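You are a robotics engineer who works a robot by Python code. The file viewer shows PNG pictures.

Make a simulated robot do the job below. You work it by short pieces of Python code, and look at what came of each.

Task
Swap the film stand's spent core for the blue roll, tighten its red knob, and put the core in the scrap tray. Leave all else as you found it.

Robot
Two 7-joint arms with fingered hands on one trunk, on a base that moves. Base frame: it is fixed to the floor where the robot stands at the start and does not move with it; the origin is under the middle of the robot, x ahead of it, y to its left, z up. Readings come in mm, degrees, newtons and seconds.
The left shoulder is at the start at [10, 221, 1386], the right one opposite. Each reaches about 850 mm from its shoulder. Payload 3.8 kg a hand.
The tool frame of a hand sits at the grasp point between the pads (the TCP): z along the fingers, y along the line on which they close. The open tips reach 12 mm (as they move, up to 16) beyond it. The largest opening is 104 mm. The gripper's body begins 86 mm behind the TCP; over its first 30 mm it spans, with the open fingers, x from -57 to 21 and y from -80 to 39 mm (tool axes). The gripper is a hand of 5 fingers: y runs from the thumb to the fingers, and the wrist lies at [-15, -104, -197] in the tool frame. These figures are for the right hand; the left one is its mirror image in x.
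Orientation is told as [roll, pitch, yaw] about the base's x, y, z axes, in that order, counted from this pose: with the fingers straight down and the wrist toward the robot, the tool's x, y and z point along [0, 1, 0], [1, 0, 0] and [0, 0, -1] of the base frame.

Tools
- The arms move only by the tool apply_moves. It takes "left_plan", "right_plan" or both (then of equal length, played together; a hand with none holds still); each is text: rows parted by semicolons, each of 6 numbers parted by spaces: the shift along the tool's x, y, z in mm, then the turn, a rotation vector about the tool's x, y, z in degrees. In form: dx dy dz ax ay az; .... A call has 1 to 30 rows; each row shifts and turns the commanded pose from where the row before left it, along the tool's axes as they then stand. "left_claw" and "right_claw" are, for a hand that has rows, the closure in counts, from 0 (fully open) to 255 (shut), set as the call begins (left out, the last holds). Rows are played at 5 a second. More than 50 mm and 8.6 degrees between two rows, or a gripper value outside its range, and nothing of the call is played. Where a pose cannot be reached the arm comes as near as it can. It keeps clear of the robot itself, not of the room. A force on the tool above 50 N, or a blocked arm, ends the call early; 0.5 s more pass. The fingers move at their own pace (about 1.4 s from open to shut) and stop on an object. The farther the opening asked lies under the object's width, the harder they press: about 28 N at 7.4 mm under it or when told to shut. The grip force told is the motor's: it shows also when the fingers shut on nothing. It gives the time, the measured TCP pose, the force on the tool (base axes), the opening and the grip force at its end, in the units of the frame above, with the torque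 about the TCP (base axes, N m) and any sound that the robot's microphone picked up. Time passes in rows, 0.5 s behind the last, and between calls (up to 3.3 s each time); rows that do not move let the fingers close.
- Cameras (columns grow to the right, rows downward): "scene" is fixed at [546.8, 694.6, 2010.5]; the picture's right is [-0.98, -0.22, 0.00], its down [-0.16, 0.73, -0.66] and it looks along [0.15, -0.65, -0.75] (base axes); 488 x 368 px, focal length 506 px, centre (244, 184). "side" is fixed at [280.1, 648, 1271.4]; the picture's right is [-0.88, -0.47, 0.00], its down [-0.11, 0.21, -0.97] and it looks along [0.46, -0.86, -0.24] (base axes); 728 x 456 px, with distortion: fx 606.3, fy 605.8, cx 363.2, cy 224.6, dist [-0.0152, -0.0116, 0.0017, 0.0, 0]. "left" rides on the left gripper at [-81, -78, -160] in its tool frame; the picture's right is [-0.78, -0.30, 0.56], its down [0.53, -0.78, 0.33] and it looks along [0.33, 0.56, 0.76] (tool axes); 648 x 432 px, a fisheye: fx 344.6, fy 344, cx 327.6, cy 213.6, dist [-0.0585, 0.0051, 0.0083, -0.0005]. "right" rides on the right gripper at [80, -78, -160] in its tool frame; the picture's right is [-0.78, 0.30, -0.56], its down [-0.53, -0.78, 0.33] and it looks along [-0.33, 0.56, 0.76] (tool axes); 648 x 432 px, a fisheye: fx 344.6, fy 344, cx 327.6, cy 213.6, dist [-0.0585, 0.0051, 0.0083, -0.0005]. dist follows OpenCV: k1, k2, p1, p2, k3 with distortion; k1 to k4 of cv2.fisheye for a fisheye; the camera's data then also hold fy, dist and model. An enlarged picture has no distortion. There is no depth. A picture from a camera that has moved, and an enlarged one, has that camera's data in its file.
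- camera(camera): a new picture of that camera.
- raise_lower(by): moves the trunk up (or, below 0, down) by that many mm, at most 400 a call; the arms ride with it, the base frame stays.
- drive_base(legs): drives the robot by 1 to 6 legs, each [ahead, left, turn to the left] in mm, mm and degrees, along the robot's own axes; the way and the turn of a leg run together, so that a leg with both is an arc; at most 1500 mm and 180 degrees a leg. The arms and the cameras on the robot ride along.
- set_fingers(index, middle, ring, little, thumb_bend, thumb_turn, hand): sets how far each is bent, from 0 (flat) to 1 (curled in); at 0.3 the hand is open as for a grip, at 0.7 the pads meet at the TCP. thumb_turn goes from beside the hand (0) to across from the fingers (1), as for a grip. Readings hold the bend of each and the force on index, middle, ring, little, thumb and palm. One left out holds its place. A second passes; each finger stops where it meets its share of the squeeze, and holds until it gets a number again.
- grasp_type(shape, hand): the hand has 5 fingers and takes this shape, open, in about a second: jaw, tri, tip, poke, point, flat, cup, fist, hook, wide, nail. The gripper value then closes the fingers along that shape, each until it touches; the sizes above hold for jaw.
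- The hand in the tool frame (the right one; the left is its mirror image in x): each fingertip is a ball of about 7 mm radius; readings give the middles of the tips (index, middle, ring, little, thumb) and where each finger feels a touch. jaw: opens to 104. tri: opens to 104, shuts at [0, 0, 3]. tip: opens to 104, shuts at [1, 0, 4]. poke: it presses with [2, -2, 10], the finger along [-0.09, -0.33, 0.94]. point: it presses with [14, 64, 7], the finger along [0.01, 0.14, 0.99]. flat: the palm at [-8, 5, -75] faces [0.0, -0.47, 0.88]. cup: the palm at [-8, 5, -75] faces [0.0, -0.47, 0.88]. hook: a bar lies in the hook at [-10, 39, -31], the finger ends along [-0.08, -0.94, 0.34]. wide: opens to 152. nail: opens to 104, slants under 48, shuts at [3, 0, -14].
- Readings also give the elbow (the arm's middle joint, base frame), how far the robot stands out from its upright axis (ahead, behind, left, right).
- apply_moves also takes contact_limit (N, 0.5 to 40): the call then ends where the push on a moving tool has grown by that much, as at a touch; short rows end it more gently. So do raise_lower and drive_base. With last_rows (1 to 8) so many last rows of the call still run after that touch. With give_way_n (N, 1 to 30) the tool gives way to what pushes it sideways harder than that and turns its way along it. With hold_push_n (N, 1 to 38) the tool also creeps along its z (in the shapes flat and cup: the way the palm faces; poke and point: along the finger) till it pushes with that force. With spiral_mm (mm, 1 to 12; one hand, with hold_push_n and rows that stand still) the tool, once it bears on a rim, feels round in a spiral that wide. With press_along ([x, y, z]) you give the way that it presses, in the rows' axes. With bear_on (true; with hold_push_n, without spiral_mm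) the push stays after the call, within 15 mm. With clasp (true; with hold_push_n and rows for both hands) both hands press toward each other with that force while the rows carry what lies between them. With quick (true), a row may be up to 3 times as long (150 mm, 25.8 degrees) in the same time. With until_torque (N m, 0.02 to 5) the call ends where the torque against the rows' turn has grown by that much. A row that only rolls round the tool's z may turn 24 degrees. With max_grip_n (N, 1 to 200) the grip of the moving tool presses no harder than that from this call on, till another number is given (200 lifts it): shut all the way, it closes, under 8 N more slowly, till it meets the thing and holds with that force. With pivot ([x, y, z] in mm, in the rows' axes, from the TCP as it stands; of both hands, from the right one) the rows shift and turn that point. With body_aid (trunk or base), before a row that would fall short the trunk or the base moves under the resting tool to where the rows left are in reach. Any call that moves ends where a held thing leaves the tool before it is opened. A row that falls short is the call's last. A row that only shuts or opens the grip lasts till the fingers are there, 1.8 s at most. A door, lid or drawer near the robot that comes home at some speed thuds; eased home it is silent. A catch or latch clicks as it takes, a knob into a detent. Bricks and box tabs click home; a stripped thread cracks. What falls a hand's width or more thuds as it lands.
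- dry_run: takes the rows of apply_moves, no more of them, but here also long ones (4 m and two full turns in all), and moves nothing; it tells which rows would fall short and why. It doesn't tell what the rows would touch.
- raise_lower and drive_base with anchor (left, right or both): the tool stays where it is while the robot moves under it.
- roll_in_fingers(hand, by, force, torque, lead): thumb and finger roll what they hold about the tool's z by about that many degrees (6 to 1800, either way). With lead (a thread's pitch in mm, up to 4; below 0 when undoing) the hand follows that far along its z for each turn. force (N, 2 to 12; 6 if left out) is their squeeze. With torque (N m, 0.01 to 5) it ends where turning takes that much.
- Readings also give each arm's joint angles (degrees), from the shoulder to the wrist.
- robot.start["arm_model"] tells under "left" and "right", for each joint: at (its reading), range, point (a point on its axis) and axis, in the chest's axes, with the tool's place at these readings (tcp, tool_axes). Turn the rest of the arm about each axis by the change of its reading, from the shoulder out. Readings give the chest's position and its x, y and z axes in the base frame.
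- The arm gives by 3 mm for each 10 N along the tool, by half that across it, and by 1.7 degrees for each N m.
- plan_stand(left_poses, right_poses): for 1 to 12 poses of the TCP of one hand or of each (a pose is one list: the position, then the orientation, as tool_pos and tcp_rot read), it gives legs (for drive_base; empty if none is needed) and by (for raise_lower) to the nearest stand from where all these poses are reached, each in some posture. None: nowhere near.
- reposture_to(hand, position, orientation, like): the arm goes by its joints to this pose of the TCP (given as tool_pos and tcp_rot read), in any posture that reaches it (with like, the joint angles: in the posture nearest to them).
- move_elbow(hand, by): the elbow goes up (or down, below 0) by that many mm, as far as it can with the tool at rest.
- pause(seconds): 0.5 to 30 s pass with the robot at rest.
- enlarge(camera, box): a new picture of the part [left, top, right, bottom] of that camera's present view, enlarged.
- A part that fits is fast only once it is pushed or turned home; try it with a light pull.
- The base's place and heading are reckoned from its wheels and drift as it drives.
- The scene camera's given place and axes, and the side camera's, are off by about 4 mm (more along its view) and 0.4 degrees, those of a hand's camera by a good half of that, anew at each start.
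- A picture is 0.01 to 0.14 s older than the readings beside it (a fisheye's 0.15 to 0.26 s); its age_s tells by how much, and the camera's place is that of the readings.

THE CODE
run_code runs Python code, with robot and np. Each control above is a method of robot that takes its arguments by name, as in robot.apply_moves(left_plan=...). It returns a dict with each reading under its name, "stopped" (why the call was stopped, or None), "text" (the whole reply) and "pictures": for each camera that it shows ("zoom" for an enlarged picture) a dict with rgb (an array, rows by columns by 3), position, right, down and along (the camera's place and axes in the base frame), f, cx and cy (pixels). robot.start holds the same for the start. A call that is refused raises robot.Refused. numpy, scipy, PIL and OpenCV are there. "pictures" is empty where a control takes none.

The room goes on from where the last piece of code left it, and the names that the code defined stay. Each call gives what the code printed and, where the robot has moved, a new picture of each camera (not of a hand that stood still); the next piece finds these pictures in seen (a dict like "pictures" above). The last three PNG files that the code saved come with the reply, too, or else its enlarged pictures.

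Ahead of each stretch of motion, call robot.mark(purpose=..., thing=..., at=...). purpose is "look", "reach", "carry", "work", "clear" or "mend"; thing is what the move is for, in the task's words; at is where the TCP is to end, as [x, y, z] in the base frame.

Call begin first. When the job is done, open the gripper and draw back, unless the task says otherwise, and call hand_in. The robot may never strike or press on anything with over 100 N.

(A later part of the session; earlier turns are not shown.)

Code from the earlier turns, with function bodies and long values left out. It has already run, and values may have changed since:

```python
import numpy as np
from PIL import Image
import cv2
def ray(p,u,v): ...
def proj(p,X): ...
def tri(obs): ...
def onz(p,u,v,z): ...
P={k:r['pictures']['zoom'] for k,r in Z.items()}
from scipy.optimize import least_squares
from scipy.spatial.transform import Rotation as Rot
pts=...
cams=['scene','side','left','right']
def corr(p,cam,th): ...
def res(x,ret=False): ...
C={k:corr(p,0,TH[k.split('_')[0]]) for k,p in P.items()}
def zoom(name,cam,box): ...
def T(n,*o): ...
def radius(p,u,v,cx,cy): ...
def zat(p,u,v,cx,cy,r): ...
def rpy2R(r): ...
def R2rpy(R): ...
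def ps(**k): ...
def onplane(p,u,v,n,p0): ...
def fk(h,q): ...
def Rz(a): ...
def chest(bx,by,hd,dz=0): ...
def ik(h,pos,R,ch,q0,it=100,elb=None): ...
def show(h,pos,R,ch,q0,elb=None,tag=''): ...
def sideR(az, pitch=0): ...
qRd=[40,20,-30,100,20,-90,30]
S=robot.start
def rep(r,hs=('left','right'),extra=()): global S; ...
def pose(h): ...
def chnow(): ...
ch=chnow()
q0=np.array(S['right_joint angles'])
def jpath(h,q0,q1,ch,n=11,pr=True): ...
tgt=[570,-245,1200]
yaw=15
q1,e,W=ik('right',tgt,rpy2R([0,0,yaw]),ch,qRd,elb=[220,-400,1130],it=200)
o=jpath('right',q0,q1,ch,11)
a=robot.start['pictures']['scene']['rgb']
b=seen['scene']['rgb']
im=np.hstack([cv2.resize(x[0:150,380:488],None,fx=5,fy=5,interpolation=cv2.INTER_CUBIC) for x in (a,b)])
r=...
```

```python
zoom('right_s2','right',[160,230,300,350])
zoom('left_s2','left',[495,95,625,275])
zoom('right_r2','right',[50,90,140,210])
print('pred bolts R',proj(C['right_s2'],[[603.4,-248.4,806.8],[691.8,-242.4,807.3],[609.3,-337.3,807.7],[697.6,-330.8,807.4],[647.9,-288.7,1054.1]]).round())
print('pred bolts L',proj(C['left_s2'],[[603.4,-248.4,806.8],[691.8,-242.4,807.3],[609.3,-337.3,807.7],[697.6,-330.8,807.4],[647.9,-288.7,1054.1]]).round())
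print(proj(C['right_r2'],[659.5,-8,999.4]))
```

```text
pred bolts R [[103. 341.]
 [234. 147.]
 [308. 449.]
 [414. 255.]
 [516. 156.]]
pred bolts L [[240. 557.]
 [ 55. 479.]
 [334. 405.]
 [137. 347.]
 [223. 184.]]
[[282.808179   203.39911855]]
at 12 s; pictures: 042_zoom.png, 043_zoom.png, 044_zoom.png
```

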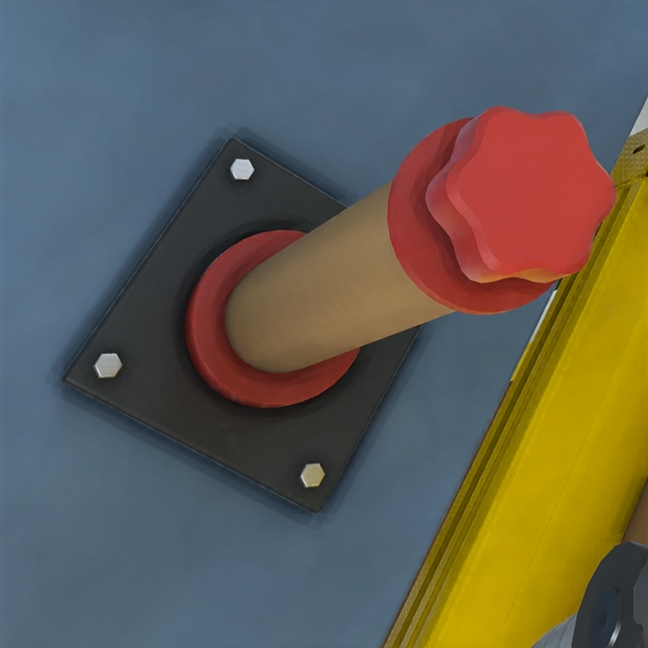

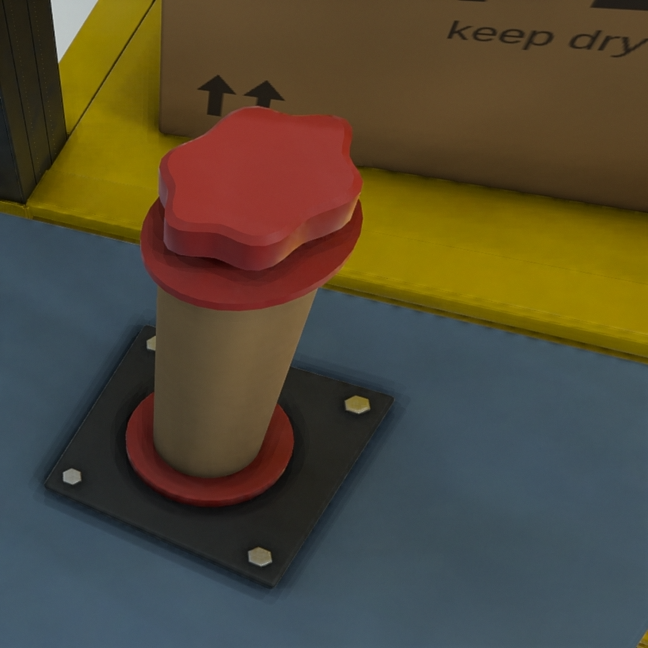

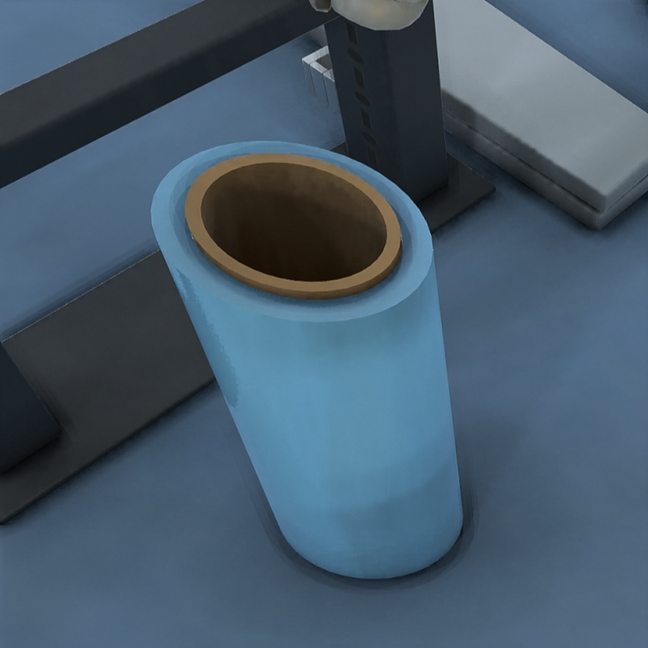

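```python
ST={k:0 for k in P}
for k in ['right_s2','left_s2','right_r2']: ST[k]=1
P['right_w2']=seen['right'];P['left_w2']=seen['left'];ST['right_w2']=ST['left_w2']=1
pts['knob']+=[('right_s2',528,188),('left_s2',262,172)]
pts['b1']+=[('right_s2',107,365),('left_s2',260,556)]
pts['b2']+=[('right_s2',241,168),('left_s2',71,476)]
pts['b3']+=[('right_s2',313,474),('left_s2',357,404)]
pts['roll']+=[('right_r2',294,219)]
pts['tabcorner2']+=[('right_w2',346,146),('left_w2',364,90)]
pts['tabcorner']+=[('right_w2',224,405)]
pts['bar1']+=[('right_w2',194,108),('left_w2',346,256)]
pts['bar2']+=[('right_w2',219,116),('left_w2',351,226)]
def corr2(p,cam,th,dr=None):
    q=dict(p);B=np.c_[p['right'],p['down'],p['along']]
    R=B@Rot.from_rotvec(np.radians(th[3:])).as_matrix()
    pos=np.array(p['position'])+B@th[:3]
    if dr is not None:
        D=Rz(dr[2]);c0=np.array([650,-200,0.]);pos=D@(pos-c0)+c0+[dr[0],dr[1],0];R=D@R
    q['position']=pos;q['right'],q['down'],q['along']=R.T
    return q
def bundle(ns):
    names=list(pts);X0=np.array([tri([(P[k],u,v) for k,u,v in pts[n]])[0] for n in names])
    hk=sorted({(k.split('_')[0],tuple(P[k]['position'])) for n in names for k,_,_ in pts[n] if k[0] in 'lr'})
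    n1=24+3*ns;n2=n1+6*len(hk)
    def cam(k,x):
        c=k.split('_')[0];th=x[:24].reshape(4,6)[cams.index(c)].copy();dr=None
        if c in('left','right'):
            th+=x[n1:n2].reshape(-1,6)[hk.index((c,tuple(P[k]['position'])))]
            if ST[k]>0:dr=x[24:n1].reshape(-1,3)[ST[k]-1]
        return corr2(P[k],c,th,dr)
    def res(x):
        X=x[n2:].reshape(-1,3);r=[];cc={}
        for i,n in enumerate(names):
            for k,u,v in pts[n]:
                if k not in cc:cc[k]=cam(k,x)
                o,d=ray(cc[k],u,v);s=(2 if '_' not in k or '_w' in k or n.startswith('t') else 0.6)
                r+=list(np.cross(X[i]-o,d)/s)
        th=x[:24].reshape(4,6)
        for i in range(4):
            s=1 if i<2 else .55;r+=list(th[i,:3]/(np.array([2.5,2.5,4])*s))+list(th[i,3:]/(.3*s))
        r+=list((x[24:n1].reshape(-1,3)/[15,15,1]).ravel())+list((x[n1:n2].reshape(-1,6)/[.4,.4,.4,.08,.08,.08]).ravel())
        return np.array(r)
    sol=least_squares(res,np.r_[np.zeros(n2),X0.ravel()],loss='soft_l1')
    x=sol.x;return dict(zip(cams,x[:24].reshape(4,6))),x[24:n1].reshape(-1,3),dict(zip(names,x[n2:].reshape(-1,3))),sol.cost
TH2,DR,WP,cost=bundle(1);print({k:v.round(2) for k,v in TH2.items()},DR.round(2),cost)
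def toodo(X,dr): c0=np.array([650,-200,0.]);return Rz(-dr[2])@(np.array(X)-c0-[dr[0],dr[1],0])+c0
for n in WP: print(n,WP[n].round(1),toodo(WP[n],DR[-1]).round(1))
print('plate centre',toodo(np.mean([WP[b] for b in('b1','b2','b3','b4')],0),DR[-1]))
```

```text
{'scene': array([ 0.28, -0.03, -0.65,  0.04, -0.05,  0.21]), 'side': array([ 0.57,  0.35,  2.8 ,  0.02, -0.14,  0.41]), 'left': array([ 0.36,  0.68, -2.  , -0.  ,  0.14, -0.03]), 'right': array([ 0.28, -2.41,  2.48,  0.06,  0.  ,  0.37])} [[5.24 5.21 0.72]] 27.237182047478516
knob [ 647.8 -288.6 1056.4] [ 641.3 -293.7 1056.4]
b1 [ 603.1 -248.   811.2] [ 597.2 -252.6  811.2]
b2 [ 691.2 -242.   811.5] [ 685.4 -247.7  811.5]
b3 [ 609.3 -336.2  810.9] [ 602.3 -340.9  810.9]
b4 [ 697.2 -329.9  811.2] [ 690.3 -335.6  811.2]
roll [ 660.1   -8.3 1001.2] [ 657.2  -13.6 1001.2]
lab1 [965.2 -28.  841.5] [962.  -37.1 841.5]
lab2 [ 974.1 -136.6  839.2] [ 969.6 -145.8  839.2]
tr+x+y [1081.3  128.2  847.5] [1080.1  117.6  847.5]
tr-x+y [959.  119.2 848.2] [957.7 110.1 848.2]
tr-x-y [ 979.6 -162.7  847.4] [ 974.7 -171.9  847.4]
tr+x-y [1101.2 -155.4  847.4] [1096.4 -166.1  847.4]
bar1 [907.2 -51.5 828.6] [903.7 -59.8 828.6]
bar2 [ 931.1 -100.1  829.4] [ 927.1 -108.8  829.4]
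tabcorner [ 499.5 -405.1  798.7] [ 491.6 -408.3  798.7]
tabcorner2 [1139.1 -358.1  802.2] [1131.8 -369.4  802.2]
plate centre [ 643.77903107 -294.18629364  811.19576761]
at 12 s; pictures: none, as the robot has not moved
```

```python
def cal(p,cam): return corr2(p,cam,TH2[cam])      # hand camera in the present odometry frame
def calfix(p,cam):
    q=corr2(p,cam,TH2[cam]);d=DR[-1];q['position']=toodo(q['position'],d)
    for k in('right','down','along'):q[k]=Rz(-d[2])@q[k]
    return q
def zoom(name,cam,box):
    r=robot.enlarge(camera=cam,box=box);P[name]=r['pictures']['zoom'];C[name]=(cal if cam in('left','right') else calfix)(P[name],cam);return C[name]
c=cal(P['right_s2'],'right')
L=np.array([onz(c,u,v,1055) for u,v in[(497,107),(570,114),(614,195),(574,272),(500,262),(448,180)]]);m=L.mean(0)
print(m,np.degrees(np.arctan2(*(L-m)[:,[1,0]].T)).round(),np.linalg.norm(L-m,axis=1).round(1))
from scipy.interpolate import PchipInterpolator
from scipy.spatial.transform import Slerp
def rows_from(poses):
    out=[]
    for (p0,Ra),(p1,Rb) in zip(poses[:-1],poses[1:]):
        out.append(np.r_[Ra.T@(p1-p0),np.degrees(Rot.from_matrix(Ra.T@Rb).as_rotvec())])
    return np.array(out)
def txt(rows): return '; '.join(' '.join('%.3f'%v for v in r) for r in rows)
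def path(h,wps,n=None,v=40,w=7,start=None):
    """smooth path through waypoints [(pos,R)], eased at both ends"""
    W=[start or pose(h)]+[(np.array(p,float),R) for p,R in wps]
    d=[max(np.linalg.norm(b[0]-a[0])/v,np.degrees(Rot.from_matrix(a[1].T@b[1]).magnitude())/w,1e-3) for a,b in zip(W[:-1],W[1:])]
    s=np.r_[0,np.cumsum(d)];f=PchipInterpolator(s,np.array([a[0] for a in W]));sl=Slerp(s,Rot.from_matrix([a[1] for a in W]))
    auto=n is None
    if auto:n=max(2,int(np.ceil(s[-1]))+1)
    while True:
        sp=np.ones(n)
        if n>=4:sp[0]=sp[-1]=.5
        t=np.clip(np.r_[0,np.cumsum(sp)]/sp.sum()*s[-1],0,s[-1])
        rows=rows_from([(f(x),sl(x).as_matrix()) for x in t])
        if not auto or (np.linalg.norm(rows[:,:3],axis=1).max()<49 and np.linalg.norm(rows[:,3:],axis=1).max()<8.5):return rows
        n+=1
Y=lambda y:rpy2R([0,0,y])
def dry(**k):
    r=robot.dry_run(**{a:txt(b) for a,b in k.items()});print(r['text'])
rr=path('right',[([642,-294,1085],Y(-50))]);print(len(rr))
rl=path('left',[([662,-20,1160],Y(-25))],n=len(rr))
dry(right_plan=rr,left_plan=rl)
dry(right_plan=np.r_[rr,[[0,0,30,0,0,0]],[[0,0,0,0,0,-20]]*6])
```

```text
[ 643.38333333 -295.78333333 1055.        ] [  59.    5.  -60. -122. -175.  121.] [23.1 23.1 23.  23.9 21.8 23.6]
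10
every row is in reach
left fingertips at the last pose, as now bent (base frame): [[710.0, -50.0, 1157.0], [718.0, -35.0, 1156.0], [726.0, -20.0, 1160.0], [730.0, -5.0, 1179.0], [606.0, 5.0, 1158.0]]
right fingertips at the last pose, as now bent (base frame): [[682.0, -335.0, 1084.0], [670.0, -346.0, 1083.0], [657.0, -357.0, 1087.0], [644.0, -365.0, 1106.0], [602.0, -249.0, 1085.0]]
every row is in reach
right fingertips at the last pose, as now bent (base frame): [[654.0, -238.0, 1054.0], [671.0, -243.0, 1053.0], [687.0, -248.0, 1057.0], [700.0, -255.0, 1076.0], [620.0, -350.0, 1055.0]]
at 12 s; pictures: scene, side
```

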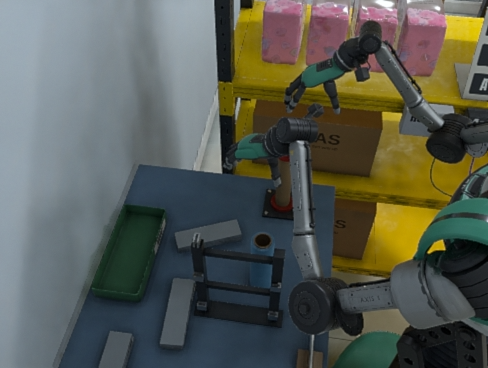

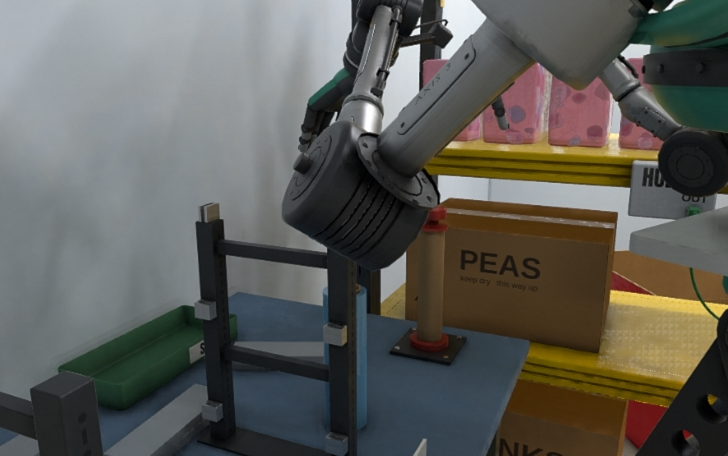

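```python
K=np.array([643,-295.])
rr=path('right',[([K[0],K[1],1088],Y(-89))]);print(len(rr))
rl=np.zeros_like(rr);a=path('left',[([662,-20,1165],Y(-25))],n=6);rl[:6]=a
d=robot.dry_run(right_plan=txt(rr),left_plan=txt(rl));print(d['text'])
assert 'every row is in reach' in d['text']
robot.mark(purpose='reach',thing='red knob',at=[K[0],K[1],1088])
r=robot.grasp_type(shape='tri',hand='right');print(r['right_fingertips'],r['right_bend'])
r=rep(robot.apply_moves(right_plan=txt(rr),left_plan=txt(rl),right_claw=90),extra=['fingertips'])
```

```text
15
every row is in reach
left fingertips at the last pose, as now bent (base frame): [[710.0, -50.0, 1162.0], [718.0, -35.0, 1161.0], [726.0, -20.0, 1165.0], [730.0, -5.0, 1184.0], [607.0, 5.0, 1163.0]]
right fingertips at the last pose, as now bent (base frame): [[648.0, -353.0, 1087.0], [631.0, -354.0, 1086.0], [614.0, -355.0, 1090.0], [599.0, -353.0, 1109.0], [640.0, -236.0, 1088.0]]
[[8.9, 57.8, 3.5], [-8.9, 59.5, 4.6], [-24.9, -7.4, -53.1], [-37.3, -9.1, -55.3], [-0.7, -58.8, 2.2]] [0.31, 0.3, 0.93, 0.92, 0.3, 0.97]
t 16.6 stopped: None | base [192.2, 53.4, -26.4] chest [163.8, 66.8, 1385.2]
  left {'tool_pos': [659.1, -20.6, 1165.4], 'tcp_rot': [0.2, 0.0, -24.9], 'ft_force': [0.3, -0.2, 0.2], 'moment': [-0.02, -0.03, 0.03], 'width': 103.5, 'grip_force': 0.0, 'joint angles': [29.2, 27.5, -26.9, 124.0, 19.9, -103.2, 38.1], 'elbow': [487.8, 288.9, 1167.4], 'fingertips': [[-5.8, 57.8, 3.2], [10.1, 58.9, 3.6], [27.6, 60.5, 0.9], [42.9, 56.8, -19.0], [0.1, -59.4, 1.7]]}
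  right {'tool_pos': [640.0, -296.0, 1088.5], 'tcp_rot': [-0.2, -0.1, -89.0], 'ft_force': [-0.5, 0.6, -0.6], 'moment': [0.01, -0.02, -0.02], 'width': 67.1, 'grip_force': 0.1, 'joint angles': [46.7, 1.5, -38.2, 72.8, -10.1, -111.8, 86.3], 'elbow': [307.9, -242.9, 1204.0], 'fingertips': [[8.3, 41.6, 3.8], [-9.3, 41.2, 4.8], [-25.4, -7.1, -55.2], [-37.3, -7.8, -60.9], [-0.6, -40.2, 3.4]]}
  + left joints allow a turn about the tool's z of [220.0, -20.0]
  + right joints allow a turn about the tool's z of [50.0, -180.0]
  + stops so far 1
at 17 s; pictures: scene, right, left, side
```

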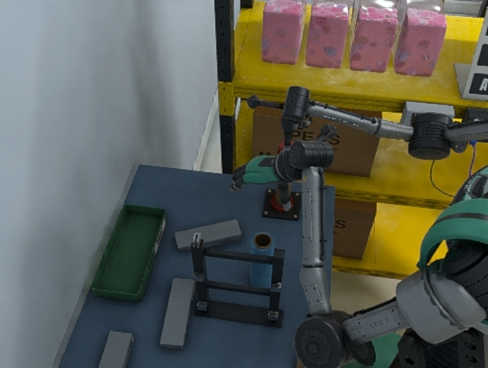

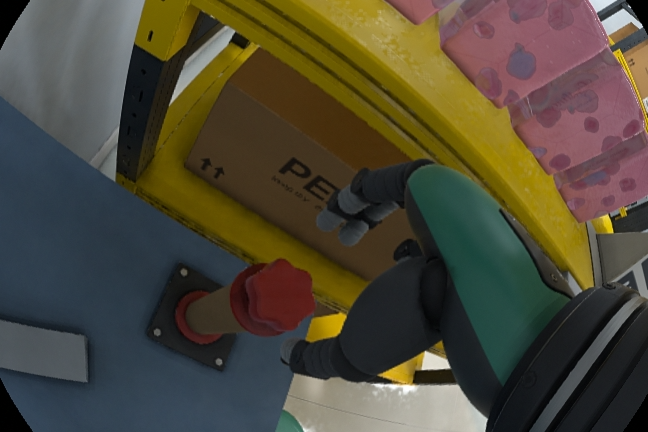

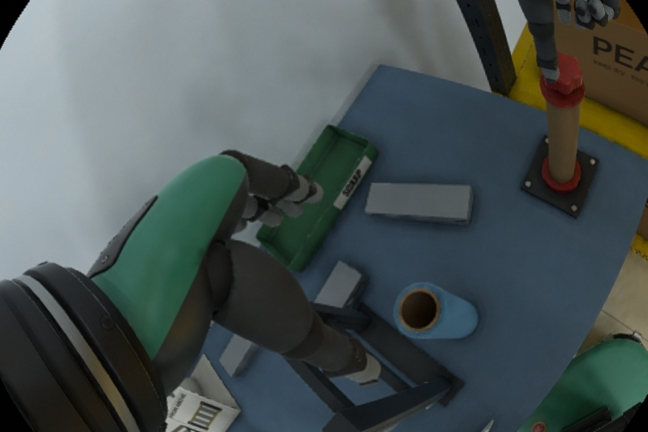

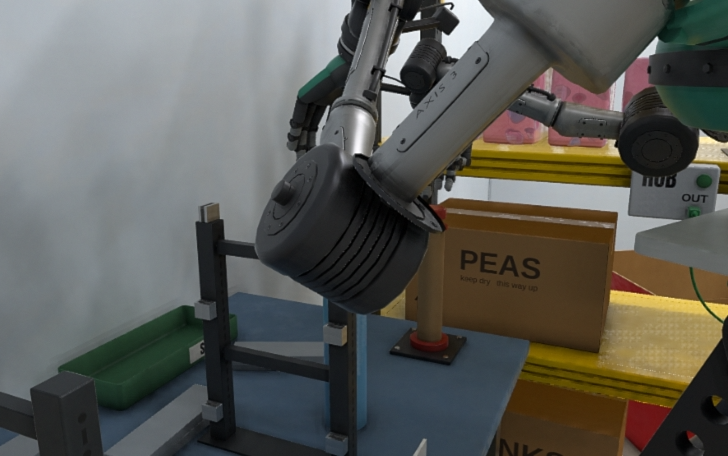

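```python
zoom('right_s3','right',[135,230,335,400])
zoom('left_s3','left',[500,40,625,230])
zoom('left_r3','left',[380,265,490,360])
```

```text
at 17 s; pictures: 052_zoom.png, 053_zoom.png, 054_zoom.png
```

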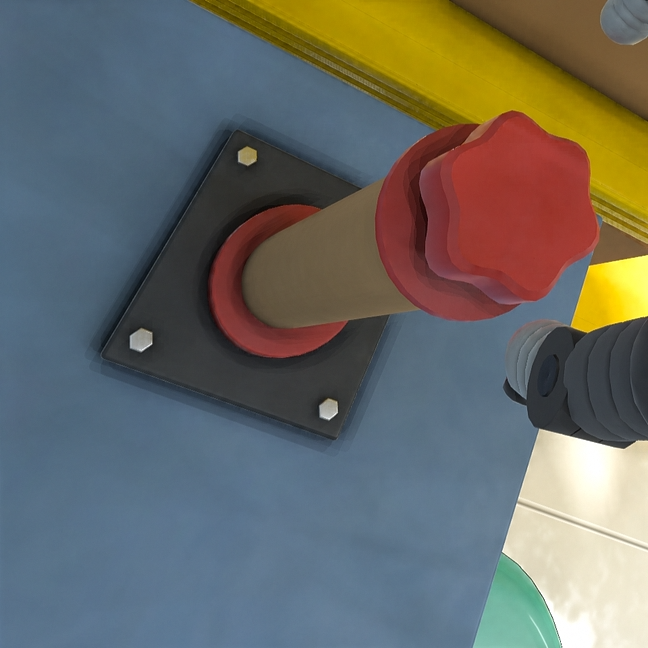

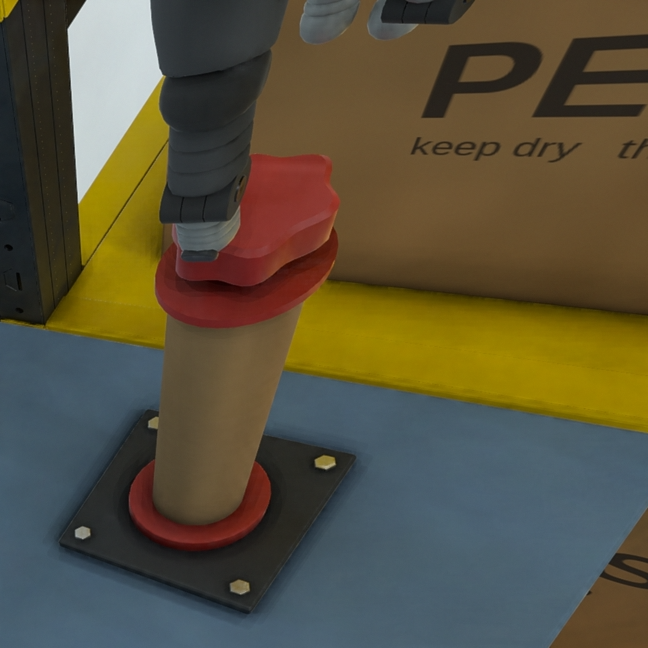

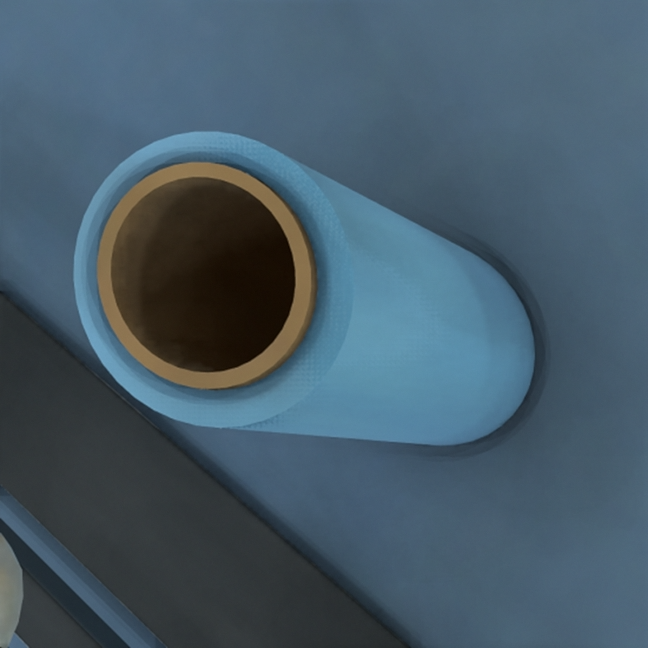

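```python
for k in ['right_s3','left_s3','left_r3']: ST[k]=2
pts['knob']+=[('right_s3',519,208),('left_s3',259,205)]
pts['b1']+=[('right_s3',328,409),('left_s3',239,586)]
pts['b2']+=[('right_s3',141,340),('left_s3',82,532)]
pts['b3']+=[('left_s3',325,462)]
pts['b4']+=[('right_s3',247,156)]
pts['roll']+=[('left_r3',204,275)]
TH2,DR,WP,cost=bundle(2);print({k:v.round(2) for k,v in TH2.items()},DR.round(2),cost)
for n in ['knob','b1','b2','b3','b4','roll']: print(n,WP[n].round(1),toodo(WP[n],DR[-1]).round(1))
print('plate centre',toodo(np.mean([WP[b] for b in('b1','b2','b3','b4')],0),DR[-1]))
c=cal(P['right_s3'],'right');print(onz(c,519,208,WP['knob'][2]),onz(P['right_s3'],519,208,WP['knob'][2]))
p,R=pose('right');tips=np.array(S['right_fingertips'])@R.T+p
print('tips in left cam',proj(cal(P['left_s3'],'left'),tips[[0,1,4]]).round(),'in right cam',proj(c,tips[[0,4]]).round(),proj(P['right_s3'],tips[[0,4]]).round())
```

```text
{'scene': array([-0.12,  0.47,  0.39, -0.01, -0.03,  0.06]), 'side': array([ 0.27,  0.78,  2.86, -0.05, -0.15,  0.27]), 'left': array([-0.37,  0.99, -0.8 , -0.13,  0.27, -0.04]), 'right': array([ 0.61, -3.68,  2.48, -0.02, -0.13,  0.23])} [[5.08 5.4  0.72]
 [2.94 3.63 0.84]] 36.07035817512734
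knob [ 648.2 -287.8 1055. ] [ 643.9 -291.4 1055. ]
b1 [ 602.7 -247.5  809.9] [ 599.  -250.4  809.9]
b2 [ 690.8 -241.3  810.2] [ 687.1 -245.5  810.2]
b3 [ 609.  -335.7  809.6] [ 604.  -338.7  809.6]
b4 [ 696.6 -329.3  809.9] [ 691.8 -333.5  809.9]
roll [ 659.5   -7.3 1000.5] [ 659.3  -11.1 1000.5]
plate centre [ 645.48368843 -292.01460833  809.91957193]
[ 645.9 -289.4 1055. ] [ 644.3 -285.4 1055. ]
tips in left cam [[344.  14.]
 [415.  13.]
 [222. 229.]] in right cam [[634.  14.]
 [553. 352.]] [[635.  -0.]
 [554. 329.]]
at 17 s; pictures: none, as the robot has not moved
```

```python
cl=cal(P['left_s3'],'left')
print('knob',tri([(c,519,208),(cl,259,205)]))
print('index',tri([(c,626,20),(cl,324,20)]),tips[0].round(1))
print('thumb',tri([(c,535,358),(cl,207,230)]),tips[4].round(1))
def draw(cam,pts_,name,col=(255,255,0)):
    im=cam['rgb'].copy()
    for u,v in proj(cam,pts_): cv2.circle(im,(int(round(u)),int(round(v))),2,col,-1)
    Image.fromarray(im).save(name)
def circ(c3,r,n=36): a=np.linspace(0,2*np.pi,n,endpoint=False);return np.array(c3)+r*np.c_[np.cos(a),np.sin(a),0*a]
a=zoom('right_t3','right',[225,190,385,390]);draw(a,np.r_[tips[[0,1,4]],circ([645,-291,1055],23),circ([645,-291,1021],27)],'a.png')
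b=zoom('left_t3','left',[515,0,625,115]);draw(b,np.r_[tips[[0,1,4]],circ([645,-291,1055],23),circ([645,-291,1021],27)],'b.png')
d=zoom('side_t3','side',[400,130,490,240]);draw(d,np.r_[tips[[0,1,4]],circ([645,-291,1055],23),circ([645,-291,1021],27)],'c.png')
```

```text
knob (array([ 644.5, -291. , 1053.7]), [1.2, 1.4])
index (array([ 651.8, -332.2, 1087.7]), [0.1, 0.1]) [ 649.  -337.5 1084.7]
thumb (array([ 642.1, -253.5, 1086. ]), [0.5, 0.5]) [ 638.7 -255.8 1085. ]
at 17 s; pictures: a.png, b.png, c.png
```

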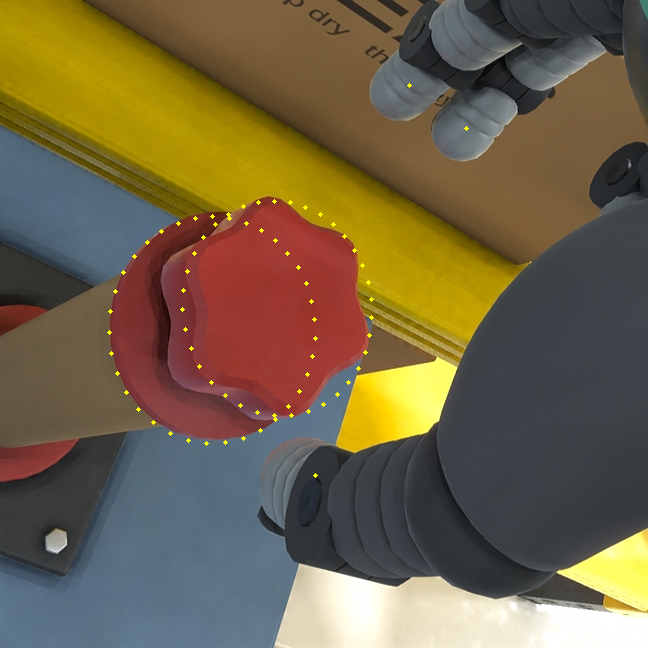

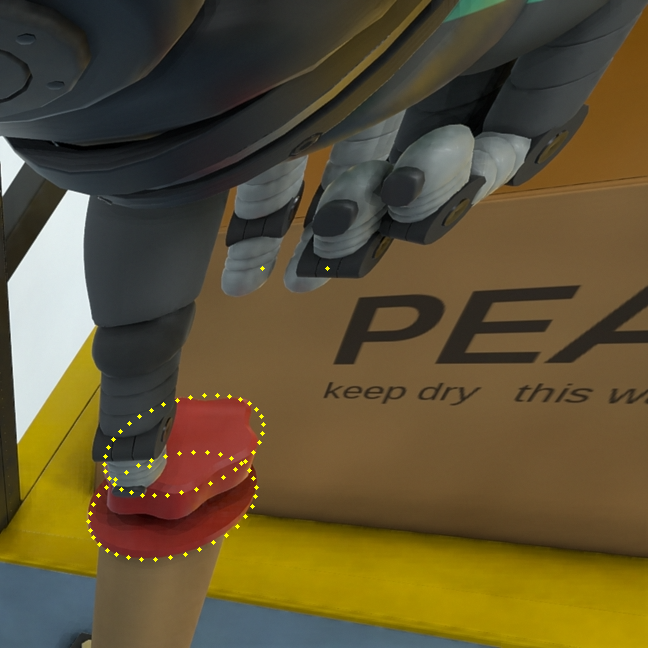

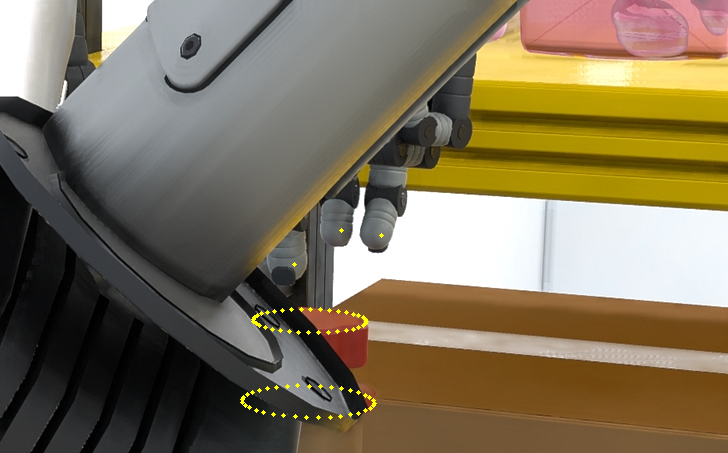

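```python
K=np.array([643,-292.])
robot.mark(purpose='reach',thing='red knob',at=[K[0],K[1],1050])
rr=path('right',[([K[0],K[1],1070],Y(-89)),([K[0],K[1],1050],Y(-89))],n=3)
r=rep(robot.apply_moves(right_plan=txt(rr)),hs=('right',))
if r['stopped'] is None:
    r=rep(robot.apply_moves(right_plan='0 0 0 0 0 0; 0 0 0 0 0 0; 0 0 0 0 0 0',right_claw=255),hs=('right',),extra=['fingertips','finger forces'])
zoom('right_t4','right',[225,190,385,390]);zoom('left_t4','left',[515,20,625,135])
```

```text
t 17.7 stopped: None | base [192.2, 53.4, -26.4] chest [163.6, 66.6, 1385.2]
  right {'tool_pos': [642.2, -290.6, 1051.9], 'tcp_rot': [-0.1, -0.1, -88.8], 'ft_force': [1.0, 0.0, 0.7], 'moment': [0.01, 0.02, -0.02], 'width': 67.1, 'grip_force': 0.0, 'joint angles': [44.4, 0.6, -39.0, 69.2, -11.1, -107.2, 88.6], 'elbow': [304.2, -231.7, 1191.9]}
  + right joints allow a turn about the tool's z of [40.0, -170.0]
  + stops so far 1
t 20.6 stopped: None | base [192.2, 53.4, -26.4] chest [163.5, 66.6, 1385.2]
  right {'tool_pos': [641.9, -290.9, 1051.7], 'tcp_rot': [0.0, -0.2, -88.6], 'ft_force': [-0.7, 0.0, 0.1], 'moment': [-0.05, 0.0, 0.1], 'width': 31.0, 'grip_force': 27.6, 'joint angles': [44.3, 0.7, -39.0, 69.4, -11.1, -107.1, 88.4], 'elbow': [303.3, -234.7, 1193.2], 'fingertips': [[8.9, 25.6, 3.8], [-8.7, 23.2, 4.3], [-24.4, -5.7, -64.6], [-36.7, -7.4, -70.1], [-1.0, -25.7, 2.8]], 'finger forces': [14.2, 13.1, 0.0, 0.0, 25.9, 0.0]}
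  + left_mean force [0.06, 0.03, -0.09]
  + right_mean force [-0.12, -0.25, 0.15]
  + right_touch [[6.5, 21.5, 3.7], [-6.9, 20.2, 3.6], None, None, [1.4, -22.1, 2.9]]
  + right joints allow a turn about the tool's z of [40.0, -170.0]
  + stops so far 1
at 21 s; pictures: scene, right, side, 060_zoom.png, 061_zoom.png
```

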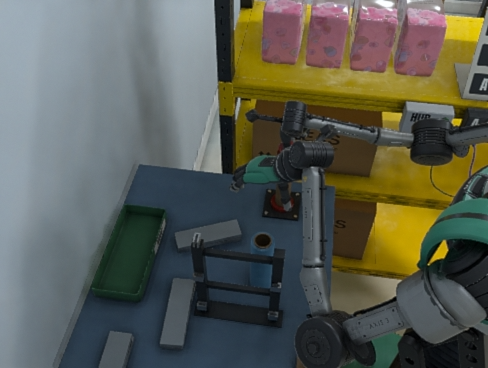

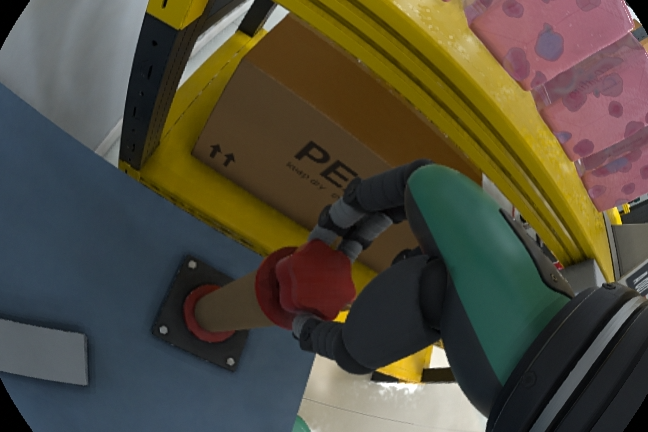

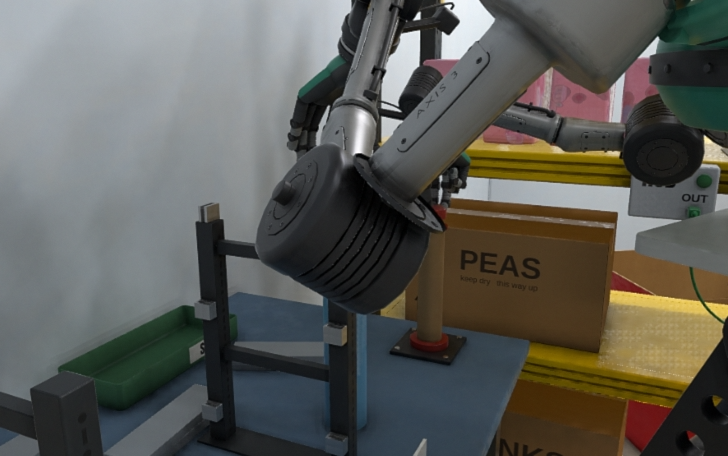

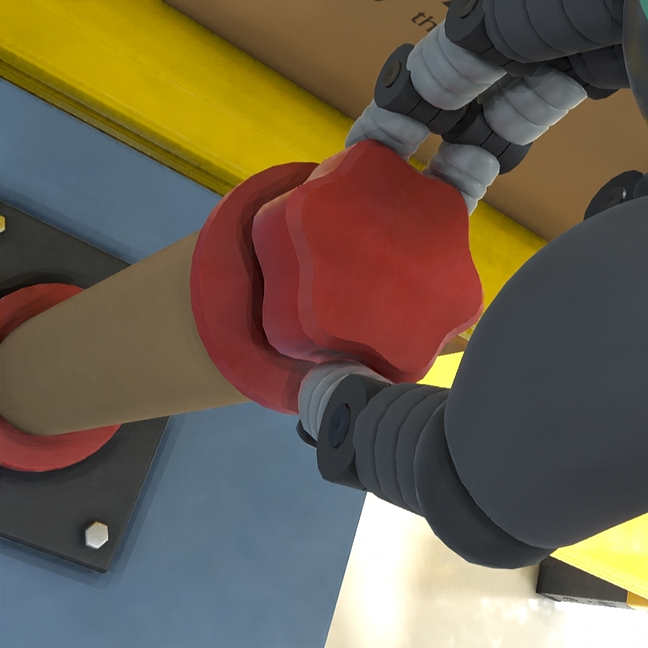

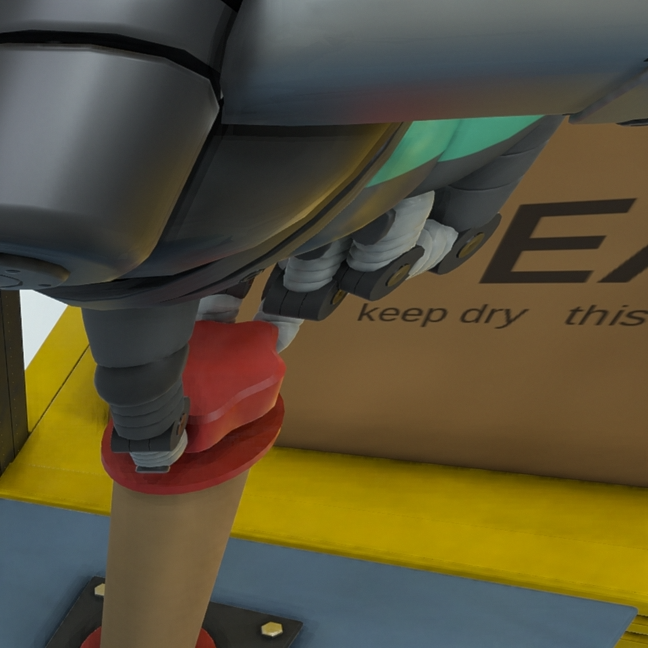

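```python
robot.mark(purpose='work',thing='red knob',at=[642,-291,1052])
for i in range(4):
    r=robot.apply_moves(right_plan='0 0 0 0 0 -5');S=r
    print(r['stopped'],r['right_tool_pos'],r['right_tcp_rot'],r['right_ft_force'],r['right_moment'],r['right_width'],r['right_touch'] if 'right_touch' in r else None,[k for k in r if 'sound' in k or 'leant' in k])
    if r['stopped'] or (i>0 and abs(r['right_moment'][2])<0.1):break
zoom('right_t5','right',[225,190,385,390])
```

```text
None [641.2, -292.5, 1051.6] [0.3, -0.2, -84.1] [-2.1, -0.4, -1.2] [0.03, 0.02, 0.07] 30.8 [[7.6, 21.1, 3.7], [-7.0, 18.5, 3.4], None, None, [3.0, -21.5, 3.4]] []
None [640.2, -292.9, 1051.7] [-0.1, 0.0, -79.4] [-4.8, -1.3, 0.0] [0.04, 0.01, -0.09] 30.4 [[6.8, 20.3, 4.0], [-6.4, 18.3, 5.4], None, None, [4.8, -22.2, 2.6]] []
at 22 s; pictures: scene, right, side, 065_zoom.png
```

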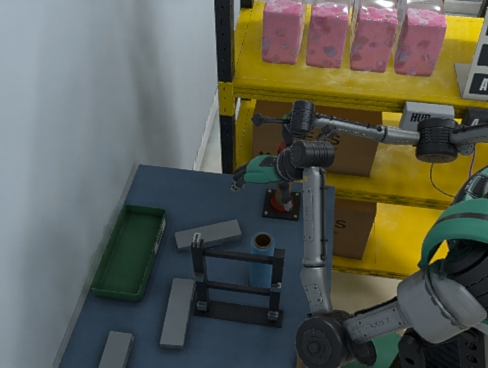

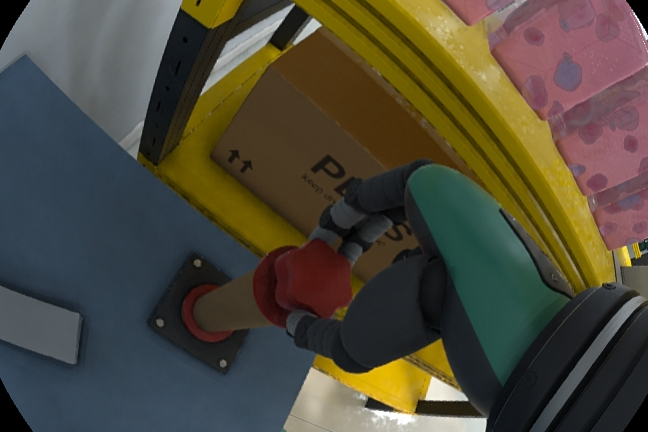

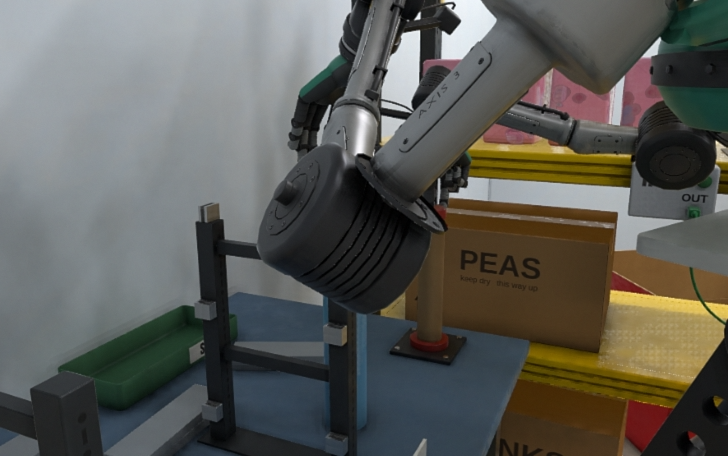

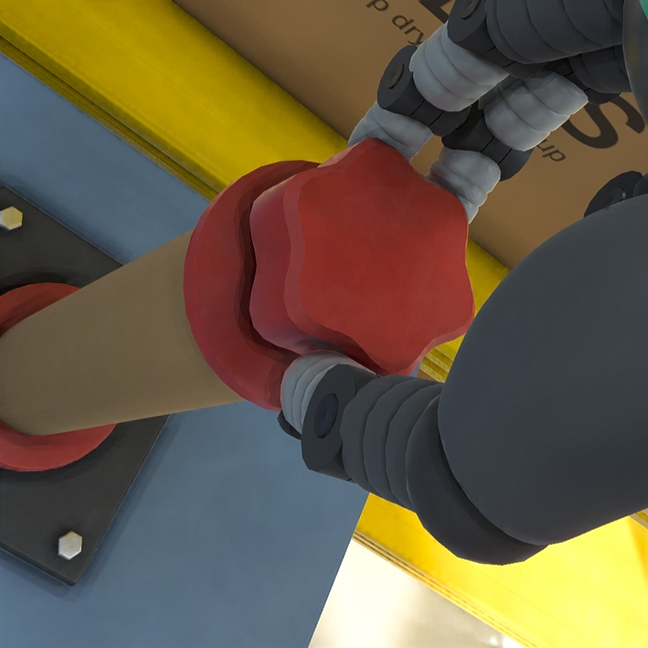

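```python
def topview(cam,c3,half=35,s=8):
    g=(np.arange(2*half*s)/s-half);X,Yy=np.meshgrid(g,-g)
    uv=proj(cam,np.c_[X.ravel()+c3[0],Yy.ravel()+c3[1],np.full(X.size,c3[2])]).astype(np.float32)
    im=cv2.remap(cam['rgb'],uv[:,0].reshape(X.shape),uv[:,1].reshape(X.shape),cv2.INTER_LINEAR)
    m=half*s
    for a in range(0,360,30):
        e=np.array([np.cos(np.radians(a)),-np.sin(np.radians(a))])
        cv2.line(im,tuple((m+e*s*15).astype(int).tolist()),tuple((m+e*s*28).astype(int).tolist()),(255,255,0),1)
    cv2.circle(im,(m,m),23*s,(0,255,255),1)
    return im
Image.fromarray(np.hstack([topview(C[k],[645,-291,1054.5],s=6) for k in('right_t3','right_t4','right_t5')])).save('a.png')
```

```text
at 22 s; pictures: a.png
```

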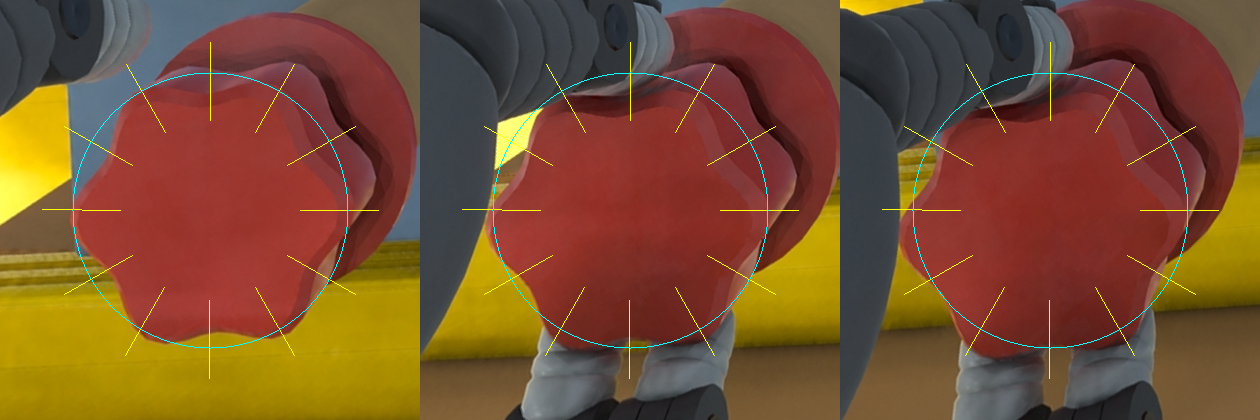

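```python
def brief(r,h='right'):
    global S;S=r
    print('t',r['clock'],'stop:',r['stopped'],r[h+'_tool_pos'],r[h+'_tcp_rot'],'F',r[h+'_ft_force'],'M',r[h+'_moment'],'w',r[h+'_width'],'elb',r[h+'_elbow'],'touch',r.get(h+'_touch'),[(k,r[k]) for k in r if 'sound' in k or 'leant' in k or 'heard' in k])
    return r
r=brief(robot.apply_moves(right_plan=txt([[0,0,-.1,0,0,-10]]+[[0,0,-.15,0,0,-20]]*4+[[0,0,-.1,0,0,-12],[0,0,-.1,0,0,-8]]),until_torque=1.0))
print(r['text'])
zoom('right_t6','right',[225,190,385,390])
Image.fromarray(topview(C['right_t6'],[645,-291,1055.5],s=6)).save('a.png');Image.fromarray(C['right_t6']['rgb']).save('b.png')
```

```text
t 23.5 stop: None [645.0, -296.8, 1051.9] [-0.6, -0.1, 30.7] F [0.2, -7.4, 0.1] M [0.01, 0.01, -0.03] w 30.1 elb [233.5, -342.6, 1214.7] touch [[6.3, 20.8, 4.1], [-8.2, 17.9, 3.9], None, None, [-0.4, -20.2, 1.8]] []
clock: 23.5
left_tool_pos: [658.1, -20.8, 1164.9]
left_tcp_rot: [0.3, 0.1, -24.9]
left_ft_force: [0.3, -0.8, -0.4]
left_moment: [-0.05, -0.01, 0.01]
left_width: 103.5
left_grip_force: 0.1
left_shape: jaw
left_bend: [0.3, 0.3, 0.3, 0.3, 0.3, 0.97]
left_finger forces: [0.0, 0.0, 0.1, 0.0, 0.0, 0.1]
left_fingertips: [[-5.8, 57.8, 3.2], [10.1, 58.9, 3.6], [27.6, 60.5, 0.9], [42.9, 56.8, -19.0], [0.1, -59.4, 1.7]]
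left_joint angles: [29.0, 27.6, -26.9, 123.9, 19.9, -103.0, 38.1]
left_elbow: [488.2, 289.1, 1167.2]
right_tool_pos: [645.0, -296.8, 1051.9]
right_tcp_rot: [-0.6, -0.1, 30.7]
right_ft_force: [0.2, -7.4, 0.1]
right_moment: [0.01, 0.01, -0.03]
right_width: 30.1
right_grip_force: 28.3
right_shape: tri
right_bend: [0.56, 0.6, 1.0, 1.0, 0.58, 1.0]
right_finger forces: [12.9, 13.0, 0.0, 0.1, 25.1, 0.0]
right_fingertips: [[8.3, 24.9, 3.6], [-11.0, 21.0, 3.4], [-24.2, -3.9, -65.8], [-36.8, -4.8, -70.4], [-2.4, -24.4, 2.4]]
right_touch: [[6.3, 20.8, 4.1], [-8.2, 17.9, 3.9], -, -, [-0.4, -20.2, 1.8]]
right_joint angles: [45.7, 27.4, -41.4, 76.3, 64.7, -67.0, -31.7]
right_elbow: [233.5, -342.6, 1214.7]
right joints allow a turn about the tool's z of: [160.0, -50.0]
trunk travel left (down, up): [-456.0, 0.0]
robot x, y, heading: [192.2, 53.4, -26.4]
stands out: [628.0, 360.0, 414.0, 418.0]
chest position: [164.3, 64.4, 1386.9]
chest axes: [[0.8955, -0.445, -0.0012], [0.445, 0.8955, 0.0011], [0.0006, -0.0015, 1.0]]
stops so far: 1
at 23 s; pictures: scene, right, side, a.png, b.png
```

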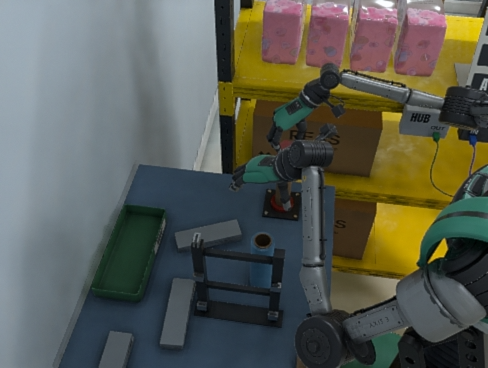

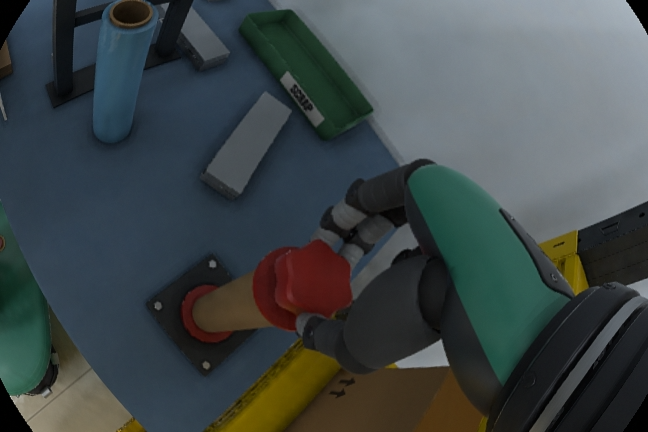

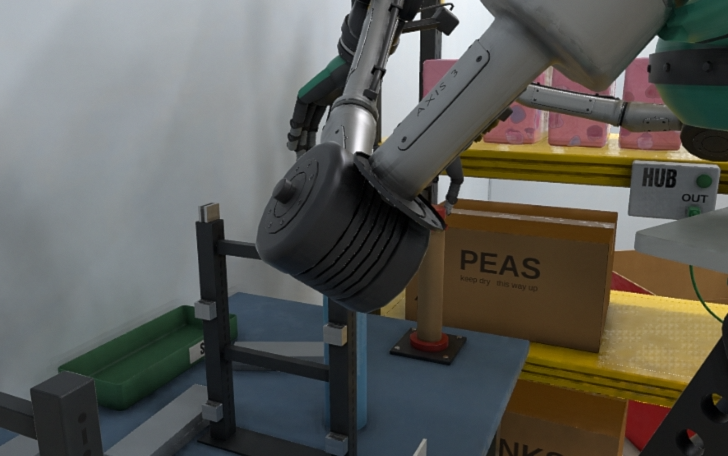

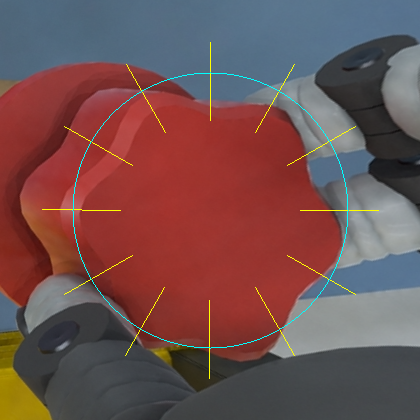

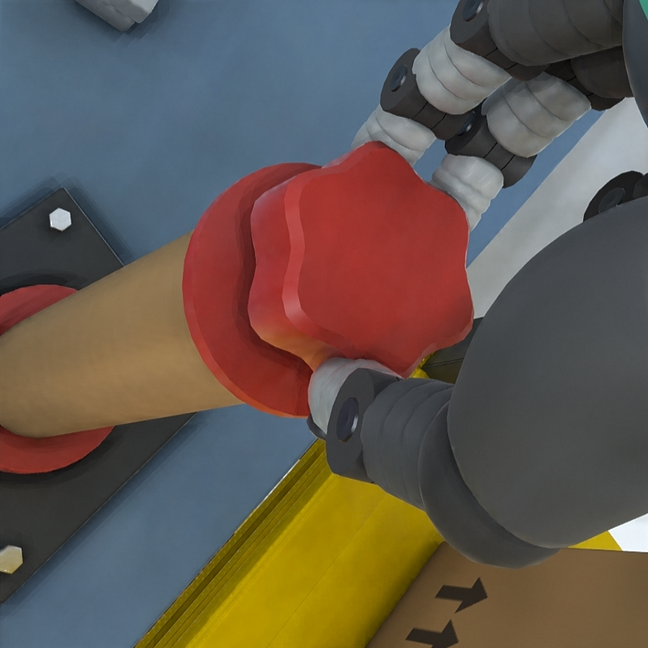

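```python
c=zoom('right_s6','right',[135,230,335,400])
print(proj(c,[toodo(WP[b],DR[-1]) for b in('b1','b2','b3')]).round())
c2=zoom('right_r6','right',[80,0,180,150])
print(proj(c2,toodo(WP['roll'],DR[-1])).round())
c3=zoom('left_t6','left',[515,20,625,135])
p,R=pose('right');tips=np.array(S['right_fingertips'])@R.T+p
draw(c3,np.r_[tips[[0,1,4]],circ([645,-291,1056],23),circ([645,-291,1022],27)],'c.png')
draw(c,np.r_[[toodo(WP[b],DR[-1]) for b in('b1','b2','b3')],circ([645,-291,1056],23),circ([645,-291,1022],27)],'a.png')
draw(c2,circ(toodo(WP['roll'],DR[-1]),22),'b.png')
```

```text
[[155. 241.]
 [337. 124.]
 [278. 417.]]
[[401. 149.]]
at 23 s; pictures: c.png, a.png, b.png
```

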